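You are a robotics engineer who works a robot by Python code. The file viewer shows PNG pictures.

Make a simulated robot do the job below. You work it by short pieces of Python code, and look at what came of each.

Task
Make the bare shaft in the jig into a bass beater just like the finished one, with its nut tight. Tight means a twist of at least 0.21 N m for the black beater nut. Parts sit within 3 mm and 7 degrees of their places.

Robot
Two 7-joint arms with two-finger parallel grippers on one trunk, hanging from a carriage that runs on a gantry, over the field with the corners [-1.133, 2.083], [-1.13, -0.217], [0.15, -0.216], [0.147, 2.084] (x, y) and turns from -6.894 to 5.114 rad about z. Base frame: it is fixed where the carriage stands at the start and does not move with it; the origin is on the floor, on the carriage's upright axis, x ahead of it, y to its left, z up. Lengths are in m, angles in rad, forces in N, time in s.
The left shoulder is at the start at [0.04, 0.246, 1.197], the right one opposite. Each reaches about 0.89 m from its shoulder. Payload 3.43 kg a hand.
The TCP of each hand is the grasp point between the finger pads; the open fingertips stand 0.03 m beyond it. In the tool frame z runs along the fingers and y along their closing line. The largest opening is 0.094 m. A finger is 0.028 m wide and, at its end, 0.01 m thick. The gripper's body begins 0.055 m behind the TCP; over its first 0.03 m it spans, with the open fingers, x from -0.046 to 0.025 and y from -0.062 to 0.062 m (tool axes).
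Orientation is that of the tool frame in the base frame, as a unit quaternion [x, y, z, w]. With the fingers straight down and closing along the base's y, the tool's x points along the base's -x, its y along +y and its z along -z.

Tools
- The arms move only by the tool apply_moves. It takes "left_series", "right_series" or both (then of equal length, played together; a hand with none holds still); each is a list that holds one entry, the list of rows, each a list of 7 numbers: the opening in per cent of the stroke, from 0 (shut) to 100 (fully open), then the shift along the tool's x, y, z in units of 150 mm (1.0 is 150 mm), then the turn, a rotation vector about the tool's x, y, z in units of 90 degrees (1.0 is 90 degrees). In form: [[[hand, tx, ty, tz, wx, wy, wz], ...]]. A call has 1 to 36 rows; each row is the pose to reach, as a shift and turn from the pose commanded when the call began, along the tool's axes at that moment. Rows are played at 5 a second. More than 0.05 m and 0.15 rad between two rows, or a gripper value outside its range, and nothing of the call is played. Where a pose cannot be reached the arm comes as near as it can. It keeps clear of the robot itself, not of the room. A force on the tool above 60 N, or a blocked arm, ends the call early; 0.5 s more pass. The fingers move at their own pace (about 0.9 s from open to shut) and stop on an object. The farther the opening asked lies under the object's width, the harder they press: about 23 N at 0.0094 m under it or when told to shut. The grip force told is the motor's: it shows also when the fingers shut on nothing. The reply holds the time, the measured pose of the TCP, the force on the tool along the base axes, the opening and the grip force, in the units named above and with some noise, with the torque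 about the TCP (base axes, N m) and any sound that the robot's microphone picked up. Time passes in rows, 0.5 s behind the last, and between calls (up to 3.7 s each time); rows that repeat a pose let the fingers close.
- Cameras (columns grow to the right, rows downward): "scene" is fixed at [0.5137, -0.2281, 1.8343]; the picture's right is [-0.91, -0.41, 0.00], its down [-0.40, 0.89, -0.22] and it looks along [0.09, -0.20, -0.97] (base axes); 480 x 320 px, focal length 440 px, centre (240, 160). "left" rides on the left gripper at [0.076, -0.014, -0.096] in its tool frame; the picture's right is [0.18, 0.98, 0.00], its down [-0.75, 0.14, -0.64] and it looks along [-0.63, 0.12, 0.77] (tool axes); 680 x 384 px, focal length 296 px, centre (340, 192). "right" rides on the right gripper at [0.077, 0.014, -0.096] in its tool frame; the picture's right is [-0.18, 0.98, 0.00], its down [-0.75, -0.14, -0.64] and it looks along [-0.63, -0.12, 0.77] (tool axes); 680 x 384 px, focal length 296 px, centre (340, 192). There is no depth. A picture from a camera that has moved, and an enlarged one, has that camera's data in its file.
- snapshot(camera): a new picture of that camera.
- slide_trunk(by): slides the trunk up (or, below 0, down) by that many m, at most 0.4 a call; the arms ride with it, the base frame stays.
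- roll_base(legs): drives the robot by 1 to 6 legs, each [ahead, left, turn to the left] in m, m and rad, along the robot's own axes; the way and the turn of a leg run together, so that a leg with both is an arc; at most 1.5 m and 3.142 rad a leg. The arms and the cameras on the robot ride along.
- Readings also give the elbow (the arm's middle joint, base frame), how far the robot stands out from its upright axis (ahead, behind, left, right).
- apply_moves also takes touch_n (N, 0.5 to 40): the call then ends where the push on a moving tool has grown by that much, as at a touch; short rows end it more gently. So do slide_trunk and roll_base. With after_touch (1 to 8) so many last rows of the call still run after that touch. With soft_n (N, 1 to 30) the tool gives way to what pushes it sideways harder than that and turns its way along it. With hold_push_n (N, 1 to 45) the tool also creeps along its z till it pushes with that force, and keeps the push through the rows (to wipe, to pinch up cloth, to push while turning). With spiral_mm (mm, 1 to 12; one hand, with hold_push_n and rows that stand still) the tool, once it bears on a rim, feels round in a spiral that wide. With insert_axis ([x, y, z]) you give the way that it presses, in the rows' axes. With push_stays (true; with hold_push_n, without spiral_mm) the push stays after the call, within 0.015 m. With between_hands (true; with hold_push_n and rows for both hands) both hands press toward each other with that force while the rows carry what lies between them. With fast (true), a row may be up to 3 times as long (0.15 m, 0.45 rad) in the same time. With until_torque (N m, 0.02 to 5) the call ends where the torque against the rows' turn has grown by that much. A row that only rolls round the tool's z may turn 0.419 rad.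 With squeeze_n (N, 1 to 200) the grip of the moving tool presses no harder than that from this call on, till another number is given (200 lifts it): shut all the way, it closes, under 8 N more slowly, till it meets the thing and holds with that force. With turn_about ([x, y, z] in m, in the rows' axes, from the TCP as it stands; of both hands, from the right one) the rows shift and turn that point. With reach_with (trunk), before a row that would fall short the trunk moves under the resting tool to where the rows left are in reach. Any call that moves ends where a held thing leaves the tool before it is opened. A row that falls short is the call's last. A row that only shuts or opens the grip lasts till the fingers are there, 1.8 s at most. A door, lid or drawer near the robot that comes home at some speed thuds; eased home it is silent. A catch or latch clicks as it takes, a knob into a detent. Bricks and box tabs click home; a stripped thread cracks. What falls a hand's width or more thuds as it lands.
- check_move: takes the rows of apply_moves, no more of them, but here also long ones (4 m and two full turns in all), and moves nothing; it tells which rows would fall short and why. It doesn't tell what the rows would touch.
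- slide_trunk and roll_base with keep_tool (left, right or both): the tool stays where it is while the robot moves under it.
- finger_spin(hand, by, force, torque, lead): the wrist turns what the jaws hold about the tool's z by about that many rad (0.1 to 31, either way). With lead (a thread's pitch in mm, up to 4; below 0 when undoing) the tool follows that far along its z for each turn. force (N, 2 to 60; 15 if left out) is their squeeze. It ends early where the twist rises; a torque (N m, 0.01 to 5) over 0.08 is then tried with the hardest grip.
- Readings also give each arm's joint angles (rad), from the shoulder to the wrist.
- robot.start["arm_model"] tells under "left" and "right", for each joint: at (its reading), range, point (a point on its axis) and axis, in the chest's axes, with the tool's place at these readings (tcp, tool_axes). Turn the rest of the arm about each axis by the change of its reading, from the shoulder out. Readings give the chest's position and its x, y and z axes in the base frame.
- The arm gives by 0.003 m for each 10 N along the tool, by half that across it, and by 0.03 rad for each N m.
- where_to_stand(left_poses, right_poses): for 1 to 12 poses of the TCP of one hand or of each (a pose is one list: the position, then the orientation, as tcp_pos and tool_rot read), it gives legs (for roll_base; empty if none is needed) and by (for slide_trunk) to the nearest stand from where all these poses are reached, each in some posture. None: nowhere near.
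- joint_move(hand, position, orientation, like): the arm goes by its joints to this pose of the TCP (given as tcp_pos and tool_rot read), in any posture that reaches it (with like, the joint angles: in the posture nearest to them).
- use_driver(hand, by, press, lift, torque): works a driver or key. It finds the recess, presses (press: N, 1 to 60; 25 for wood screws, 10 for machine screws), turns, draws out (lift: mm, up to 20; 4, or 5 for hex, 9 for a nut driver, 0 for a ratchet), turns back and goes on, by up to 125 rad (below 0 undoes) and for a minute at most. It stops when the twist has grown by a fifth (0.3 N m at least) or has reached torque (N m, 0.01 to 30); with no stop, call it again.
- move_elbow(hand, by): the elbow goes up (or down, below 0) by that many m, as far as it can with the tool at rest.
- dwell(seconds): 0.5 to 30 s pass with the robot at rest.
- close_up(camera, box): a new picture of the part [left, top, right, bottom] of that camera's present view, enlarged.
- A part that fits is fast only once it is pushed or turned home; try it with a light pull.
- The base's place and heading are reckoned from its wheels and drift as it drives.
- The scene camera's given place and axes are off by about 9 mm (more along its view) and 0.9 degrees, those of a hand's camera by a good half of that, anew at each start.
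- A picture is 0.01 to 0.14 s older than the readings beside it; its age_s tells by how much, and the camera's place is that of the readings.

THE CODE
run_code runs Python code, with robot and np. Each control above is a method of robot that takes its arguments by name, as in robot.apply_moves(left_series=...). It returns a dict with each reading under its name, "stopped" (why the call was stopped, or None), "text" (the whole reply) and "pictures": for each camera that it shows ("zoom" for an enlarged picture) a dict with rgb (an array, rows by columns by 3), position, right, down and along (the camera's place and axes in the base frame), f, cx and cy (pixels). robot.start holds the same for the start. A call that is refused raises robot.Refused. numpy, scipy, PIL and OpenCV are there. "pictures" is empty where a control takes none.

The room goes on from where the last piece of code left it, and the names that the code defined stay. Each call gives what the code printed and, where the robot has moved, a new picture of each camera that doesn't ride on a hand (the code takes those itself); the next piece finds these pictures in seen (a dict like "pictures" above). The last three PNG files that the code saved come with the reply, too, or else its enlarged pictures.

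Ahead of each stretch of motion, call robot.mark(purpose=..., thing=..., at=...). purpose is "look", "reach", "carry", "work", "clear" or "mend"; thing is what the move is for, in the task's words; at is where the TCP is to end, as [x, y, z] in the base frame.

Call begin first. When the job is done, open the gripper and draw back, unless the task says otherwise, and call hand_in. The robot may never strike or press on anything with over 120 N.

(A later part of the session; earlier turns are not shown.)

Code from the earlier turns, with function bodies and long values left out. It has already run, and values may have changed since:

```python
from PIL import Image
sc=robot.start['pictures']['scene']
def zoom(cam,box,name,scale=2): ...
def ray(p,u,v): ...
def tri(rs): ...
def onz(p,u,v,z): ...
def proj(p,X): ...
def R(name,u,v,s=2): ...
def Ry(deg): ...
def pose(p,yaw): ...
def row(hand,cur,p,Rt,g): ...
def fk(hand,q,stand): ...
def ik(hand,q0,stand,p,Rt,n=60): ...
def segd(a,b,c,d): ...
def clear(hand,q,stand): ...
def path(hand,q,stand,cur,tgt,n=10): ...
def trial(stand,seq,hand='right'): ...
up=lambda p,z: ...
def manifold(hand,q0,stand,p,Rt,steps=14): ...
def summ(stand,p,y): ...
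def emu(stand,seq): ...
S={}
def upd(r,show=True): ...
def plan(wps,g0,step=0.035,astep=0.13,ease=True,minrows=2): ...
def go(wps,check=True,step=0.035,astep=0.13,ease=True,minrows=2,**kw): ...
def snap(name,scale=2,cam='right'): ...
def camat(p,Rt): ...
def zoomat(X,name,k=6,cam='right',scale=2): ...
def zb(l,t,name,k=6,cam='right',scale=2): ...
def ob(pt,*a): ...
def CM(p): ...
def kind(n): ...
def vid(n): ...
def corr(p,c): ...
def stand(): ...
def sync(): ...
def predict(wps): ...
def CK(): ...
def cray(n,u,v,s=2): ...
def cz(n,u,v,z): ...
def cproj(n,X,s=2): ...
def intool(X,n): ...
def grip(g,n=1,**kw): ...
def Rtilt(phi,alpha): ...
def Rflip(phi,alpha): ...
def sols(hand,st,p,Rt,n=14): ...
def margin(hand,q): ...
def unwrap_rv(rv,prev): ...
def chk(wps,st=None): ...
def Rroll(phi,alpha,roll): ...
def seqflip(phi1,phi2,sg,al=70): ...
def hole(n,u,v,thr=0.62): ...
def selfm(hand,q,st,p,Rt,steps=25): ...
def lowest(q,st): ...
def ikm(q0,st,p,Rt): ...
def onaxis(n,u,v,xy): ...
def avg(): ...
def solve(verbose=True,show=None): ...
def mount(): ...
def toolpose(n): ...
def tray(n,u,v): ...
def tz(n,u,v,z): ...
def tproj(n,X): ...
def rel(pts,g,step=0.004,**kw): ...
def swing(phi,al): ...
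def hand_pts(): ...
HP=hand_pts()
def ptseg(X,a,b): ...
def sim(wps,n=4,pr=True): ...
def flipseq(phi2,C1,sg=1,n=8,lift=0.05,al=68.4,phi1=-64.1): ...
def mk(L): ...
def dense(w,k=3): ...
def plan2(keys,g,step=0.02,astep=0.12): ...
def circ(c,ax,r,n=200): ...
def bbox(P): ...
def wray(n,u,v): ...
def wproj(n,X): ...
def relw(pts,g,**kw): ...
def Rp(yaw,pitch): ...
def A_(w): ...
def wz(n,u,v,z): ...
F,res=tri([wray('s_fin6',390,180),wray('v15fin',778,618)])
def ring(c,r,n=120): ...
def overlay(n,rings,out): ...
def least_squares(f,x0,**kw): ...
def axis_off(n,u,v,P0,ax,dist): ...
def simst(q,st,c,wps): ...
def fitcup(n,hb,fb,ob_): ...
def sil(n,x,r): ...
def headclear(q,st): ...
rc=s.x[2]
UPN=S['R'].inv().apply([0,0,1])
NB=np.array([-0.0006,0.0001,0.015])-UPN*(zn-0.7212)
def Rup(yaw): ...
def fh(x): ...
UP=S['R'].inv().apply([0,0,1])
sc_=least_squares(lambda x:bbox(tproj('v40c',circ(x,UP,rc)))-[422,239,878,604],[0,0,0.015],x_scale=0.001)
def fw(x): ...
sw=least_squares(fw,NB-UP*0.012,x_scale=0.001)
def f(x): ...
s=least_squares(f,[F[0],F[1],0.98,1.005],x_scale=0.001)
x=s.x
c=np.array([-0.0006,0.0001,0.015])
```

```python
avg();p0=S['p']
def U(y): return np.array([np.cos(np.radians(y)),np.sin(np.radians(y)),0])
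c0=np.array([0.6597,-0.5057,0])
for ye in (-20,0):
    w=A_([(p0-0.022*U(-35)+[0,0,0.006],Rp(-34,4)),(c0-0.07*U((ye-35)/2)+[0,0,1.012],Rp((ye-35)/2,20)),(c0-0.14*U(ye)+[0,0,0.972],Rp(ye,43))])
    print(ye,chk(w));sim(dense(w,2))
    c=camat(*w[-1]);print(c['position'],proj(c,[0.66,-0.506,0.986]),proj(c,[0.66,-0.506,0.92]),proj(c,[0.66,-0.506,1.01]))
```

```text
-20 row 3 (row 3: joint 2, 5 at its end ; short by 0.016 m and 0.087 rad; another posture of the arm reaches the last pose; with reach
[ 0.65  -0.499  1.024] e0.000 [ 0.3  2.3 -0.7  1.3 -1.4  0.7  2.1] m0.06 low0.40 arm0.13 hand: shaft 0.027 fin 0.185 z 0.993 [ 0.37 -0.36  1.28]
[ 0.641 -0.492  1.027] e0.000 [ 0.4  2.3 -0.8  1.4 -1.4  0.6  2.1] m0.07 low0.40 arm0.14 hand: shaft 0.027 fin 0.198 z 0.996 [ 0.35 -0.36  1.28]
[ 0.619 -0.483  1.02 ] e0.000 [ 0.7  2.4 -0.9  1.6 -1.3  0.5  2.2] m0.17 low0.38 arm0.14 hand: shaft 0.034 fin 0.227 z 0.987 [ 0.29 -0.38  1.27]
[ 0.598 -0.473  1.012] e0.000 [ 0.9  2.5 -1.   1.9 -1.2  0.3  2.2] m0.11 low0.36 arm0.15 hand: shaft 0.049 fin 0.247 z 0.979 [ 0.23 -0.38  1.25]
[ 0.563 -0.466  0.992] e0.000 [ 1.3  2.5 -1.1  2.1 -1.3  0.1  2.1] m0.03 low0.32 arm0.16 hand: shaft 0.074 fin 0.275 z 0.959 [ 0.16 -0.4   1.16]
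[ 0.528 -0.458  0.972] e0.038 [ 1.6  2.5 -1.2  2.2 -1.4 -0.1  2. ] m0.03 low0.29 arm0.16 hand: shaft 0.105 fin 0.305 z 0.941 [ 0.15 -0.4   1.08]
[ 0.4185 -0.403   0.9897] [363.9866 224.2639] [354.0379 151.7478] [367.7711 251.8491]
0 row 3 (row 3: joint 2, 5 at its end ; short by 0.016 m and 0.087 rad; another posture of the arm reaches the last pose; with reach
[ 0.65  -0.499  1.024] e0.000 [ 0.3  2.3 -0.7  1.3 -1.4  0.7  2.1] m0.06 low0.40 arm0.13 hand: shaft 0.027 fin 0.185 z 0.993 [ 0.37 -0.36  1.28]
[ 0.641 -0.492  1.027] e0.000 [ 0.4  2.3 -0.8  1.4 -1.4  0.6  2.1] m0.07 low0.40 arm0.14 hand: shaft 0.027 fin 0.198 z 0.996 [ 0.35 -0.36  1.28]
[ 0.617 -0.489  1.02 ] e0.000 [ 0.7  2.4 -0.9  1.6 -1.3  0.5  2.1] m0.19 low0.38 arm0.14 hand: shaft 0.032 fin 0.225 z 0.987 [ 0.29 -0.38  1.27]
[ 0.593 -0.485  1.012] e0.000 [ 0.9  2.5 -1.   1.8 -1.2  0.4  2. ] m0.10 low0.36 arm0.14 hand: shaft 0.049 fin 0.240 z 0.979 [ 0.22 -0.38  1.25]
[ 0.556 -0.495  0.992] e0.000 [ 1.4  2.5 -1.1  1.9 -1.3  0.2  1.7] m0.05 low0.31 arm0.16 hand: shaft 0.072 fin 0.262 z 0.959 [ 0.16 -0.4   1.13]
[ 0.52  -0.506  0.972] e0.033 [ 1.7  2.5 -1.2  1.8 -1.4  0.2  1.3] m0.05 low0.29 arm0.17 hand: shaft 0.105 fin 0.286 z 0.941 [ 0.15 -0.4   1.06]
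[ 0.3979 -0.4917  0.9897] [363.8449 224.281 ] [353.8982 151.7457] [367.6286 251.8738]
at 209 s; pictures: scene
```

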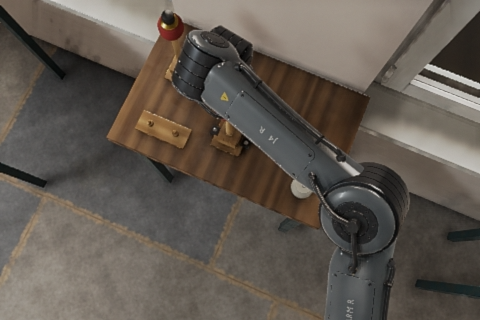

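```python
for ye,dist,pit in [(-25,0.10,42),(-10,0.10,42),(-35,0.10,42),(-20,0.085,40),(10,0.10,42)]:
    w=A_([(p0-0.022*U(-35)+[0,0,0.006],Rp(-34,4)),(c0-0.062*U((ye-35)/2)+[0,0,1.012],Rp((ye-35)/2,20)),(c0-dist*U(ye)+[0,0,0.973],Rp(ye,pit))])
    c=camat(*w[-1]);X=w[-1][1].apply(HP)+w[-1][0]
    print(ye,dist,pit,chk(w),c['position'],proj(c,[0.66,-0.506,0.986]),'to head %.3f'%(np.linalg.norm(X-[0.6595,-0.505,0.96],axis=1).min()-0.031))
```

```text
-25 0.1 42 every row is in reach [ 0.4649 -0.3994  0.9928] [361.1654 224.8808] to head 0.047
-10 0.1 42 every row is in reach [ 0.444  -0.4535  0.9928] [361.03   224.8962] to head 0.047
-35 0.1 42 every row is in reach [ 0.4863 -0.3672  0.9928] [361.2623 224.869 ] to head 0.047
-20 0.085 40 every row is in reach [ 0.4712 -0.4222  0.997 ] [360.183  228.6704] to head 0.035
10 0.1 42 every row is in reach [ 0.4392 -0.5304  0.9928] [360.8817 224.9112] to head 0.047
at 209 s; pictures: scene
```

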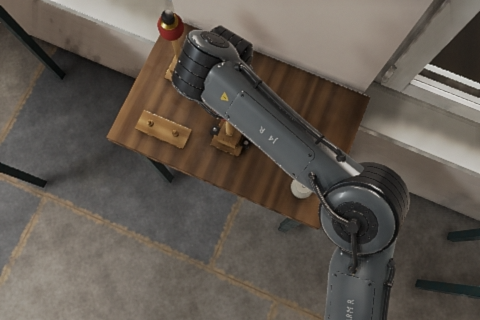

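```python
ye=-30;end=c0-0.105*U(ye)+[0,0,0.970]
robot.mark(purpose='clear',thing='black beater nut',at=[float(x) for x in end])
S['g']=44
r=go([(p0-0.022*U(-35)+[0,0,0.006],Rp(-34,4),75),(c0-0.064*U(-33)+[0,0,1.012],Rp(-33,20),100),(end,Rp(ye,42),100)],step=0.02,astep=0.1)
if r:
    print(sync())
    snap('v41');zoomat([0.66,-0.506,0.967],'v41a',k=2.2);zoomat([0.66,-0.506,0.99],'v41b',k=6)
```

```text
9 rows
stopped: None t 211.3
 tcp [ 0.5693 -0.4532  0.9703] ypr [-29.97 -42.01  -0.16] F [0.0, -1.0, 0.1] T [0.0, 0.02, 0.01] w 0.0936 ff 0.1
 q [1.513, 2.566, -1.232, 2.258, -1.201, -0.223, 2.22] elbow [0.1373, -0.3977, 1.1091] chest [0.1457, 0.1117, 1.0829] base [0.143, 0.1132, 0.448]
 > right joints allow a turn about the tool's z of: [0.698, -5.236]
(array([ 0.5683, -0.4523,  0.971 ]), array([-29.94, -42.03,  -0.01]))
v41a 2.20 times; it has an f, cx and cy of its own (384, 680, 3) 651.8 303.7 170.0
v41b 6.00 times; it has an f, cx and cy of its own (384, 680, 3) 1777.2 217.0 -48.0
at 211 s; pictures: scene, v41.png, v41a.png, v41b.png
```

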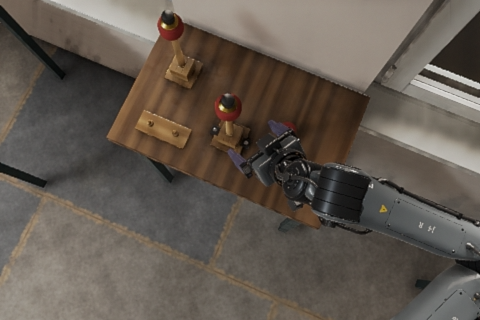

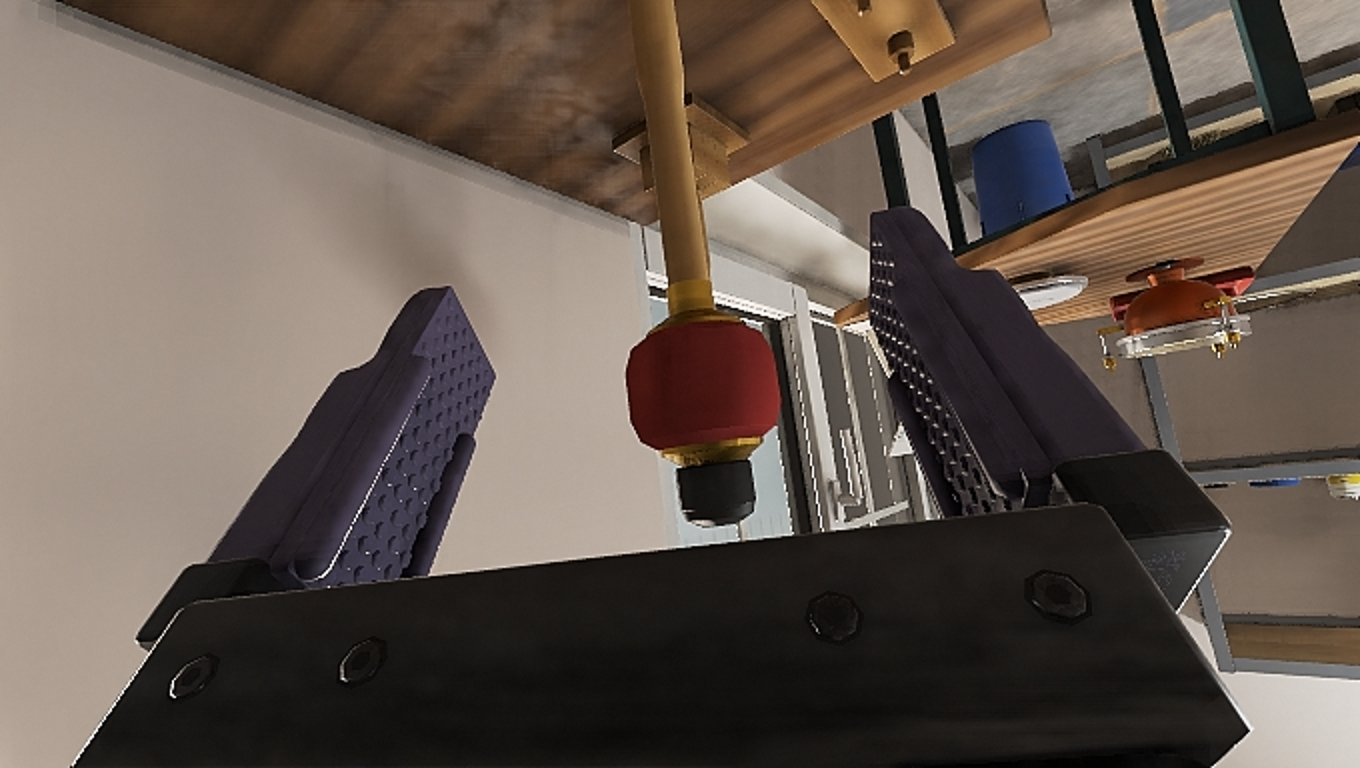

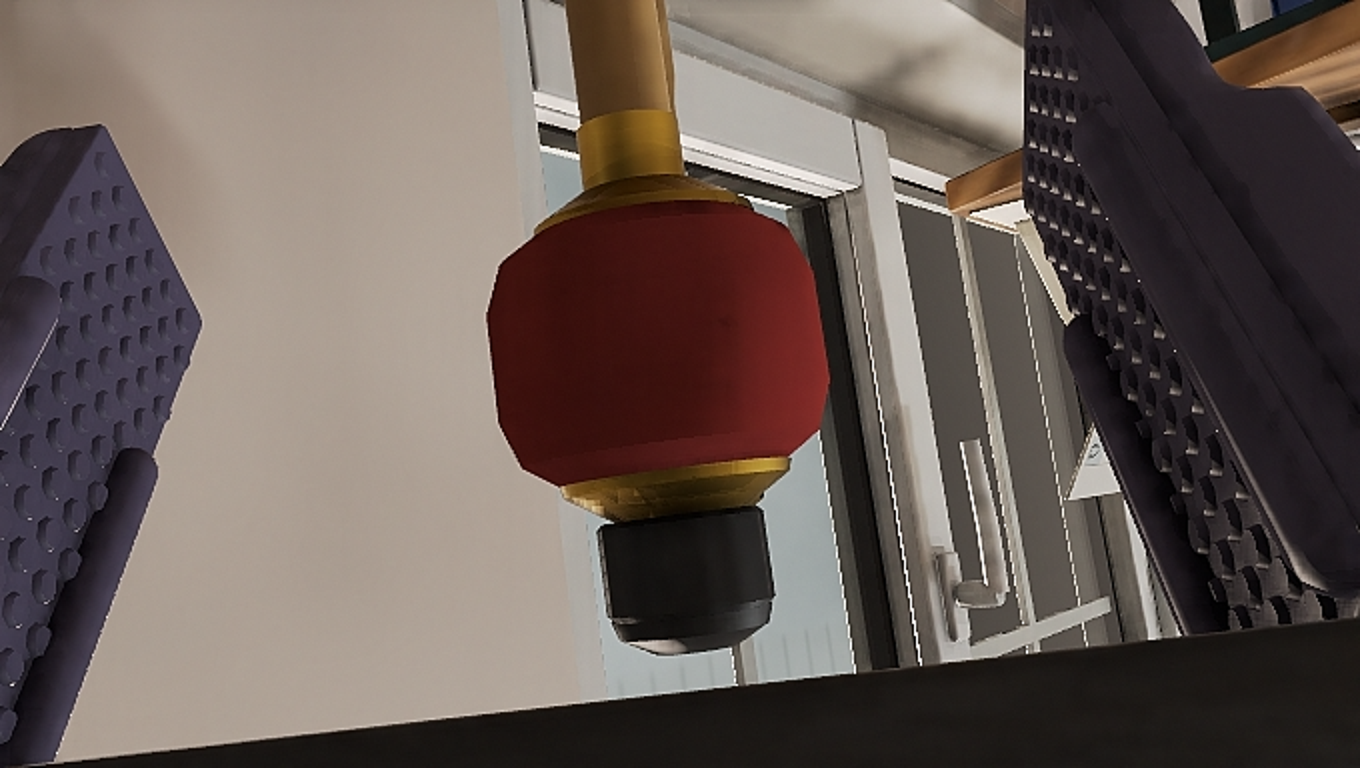

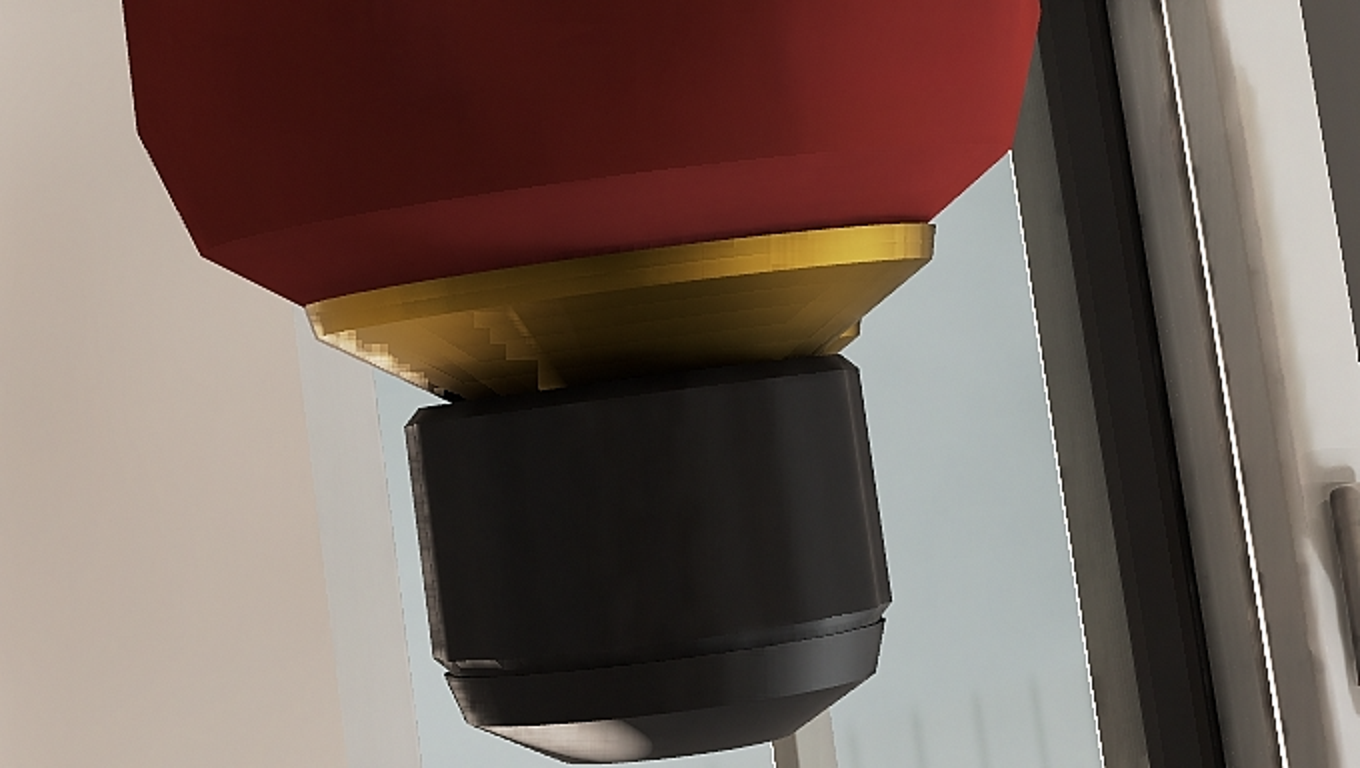

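```python
def f(x):
    a=bbox(wproj('v41b',ring([x[0],x[1],x[2]],0.0193)));c=wproj('v41b',ring([x[0],x[1],x[3]],rc))
    A=wproj('v41b',ring([x[0],x[1],x[2]],0.0193))
    return np.r_[A[A[:,0].argmin()]-[305,306],A[A[:,0].argmax()]-[934,226],c[c[:,0].argmin()]-[467,724],c[c[:,0].argmax()]-[877,672]]
s=least_squares(f,[0.66,-0.506,0.978,1.004],x_scale=0.001);print(s.x,'cap over washer underside',s.x[3]-s.x[2],s.fun.round(1))
now=robot.snapshot(camera='scene')['pictures']['scene']['rgb']
Image.fromarray(np.vstack([sc['rgb'][:240,90:390],now[:240,90:390]])).resize((900,1440),Image.BICUBIC).save('cmp.png')
zoom('scene',[130,0,310,140],'s_end')
```

```text
[ 0.658  -0.5047  0.9799  1.0058] cap over washer underside 0.025945104981179856 [-1.   0.5 -3.   0.1  0.4 -1.2  3.5  0.6]
s_end 2.29 times; it has an f, cx and cy of its own (320, 480, 3) 1004.8 285.7 365.7
at 211 s; pictures: cmp.png, s_end.png
```

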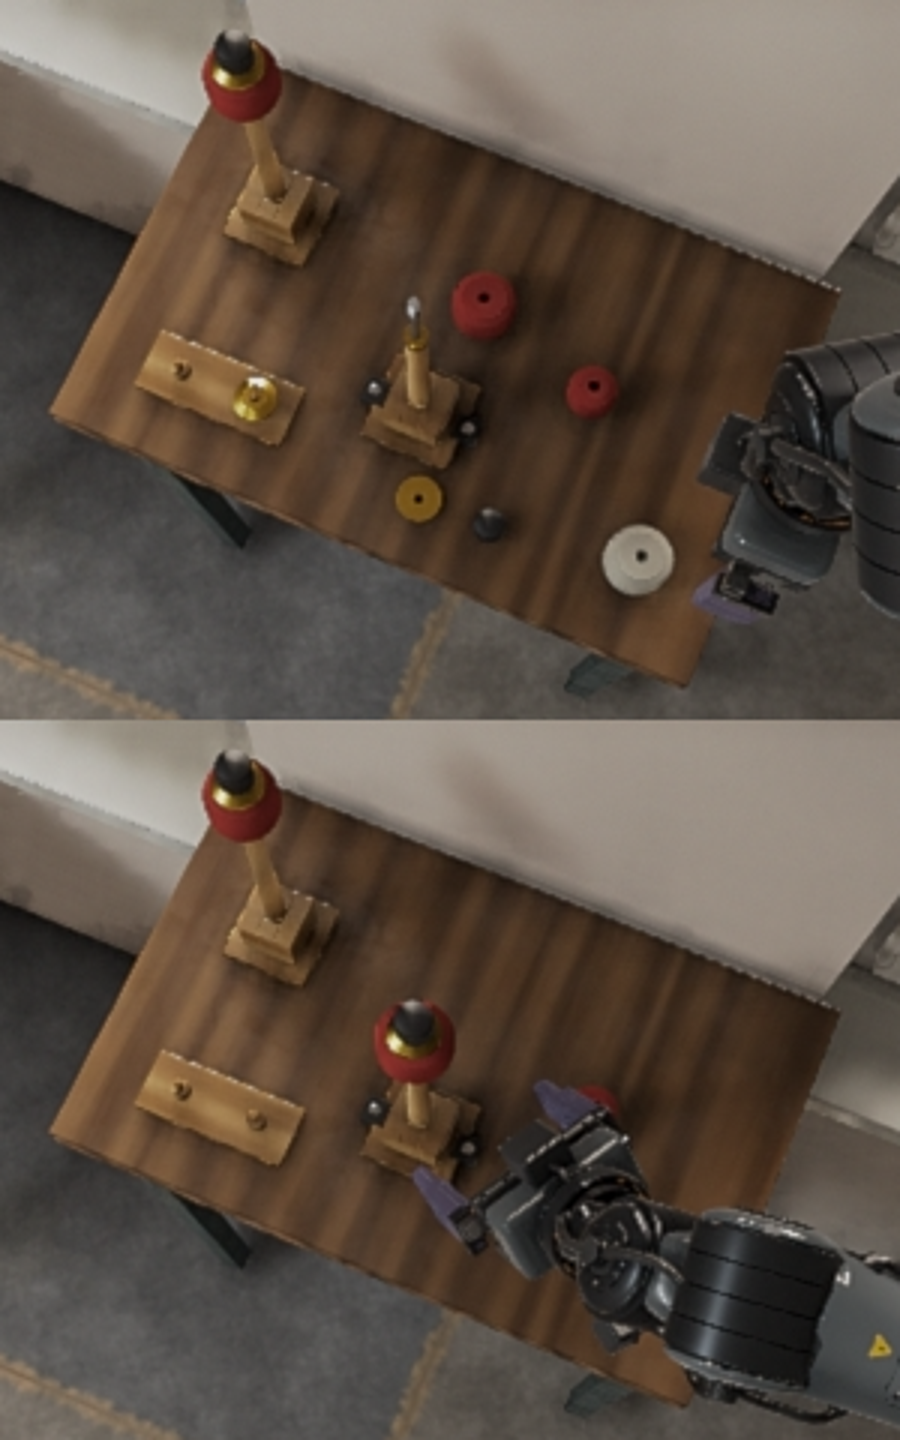

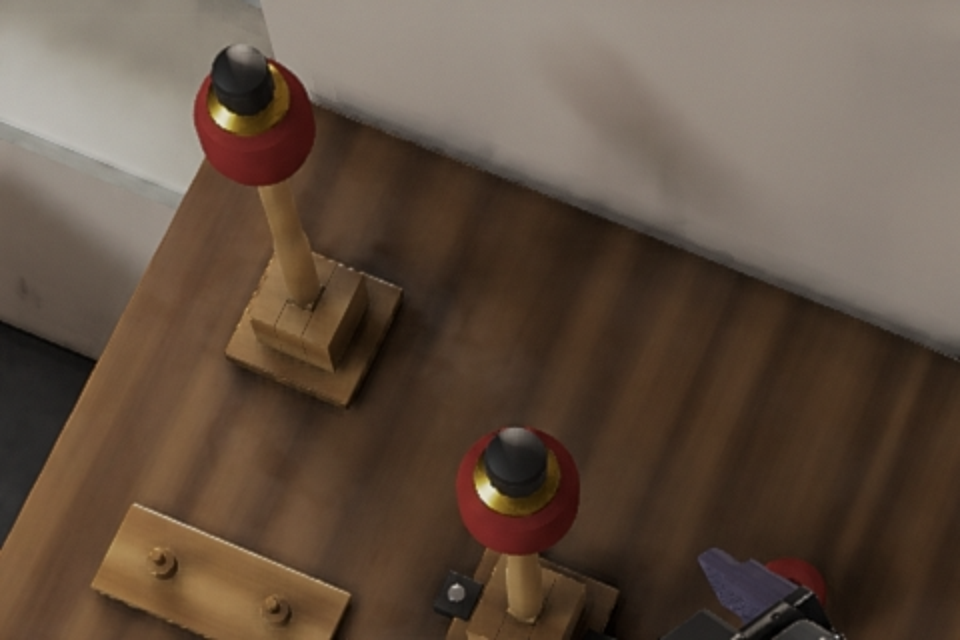

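Request:
hand_in()

```text
Handed in.
```

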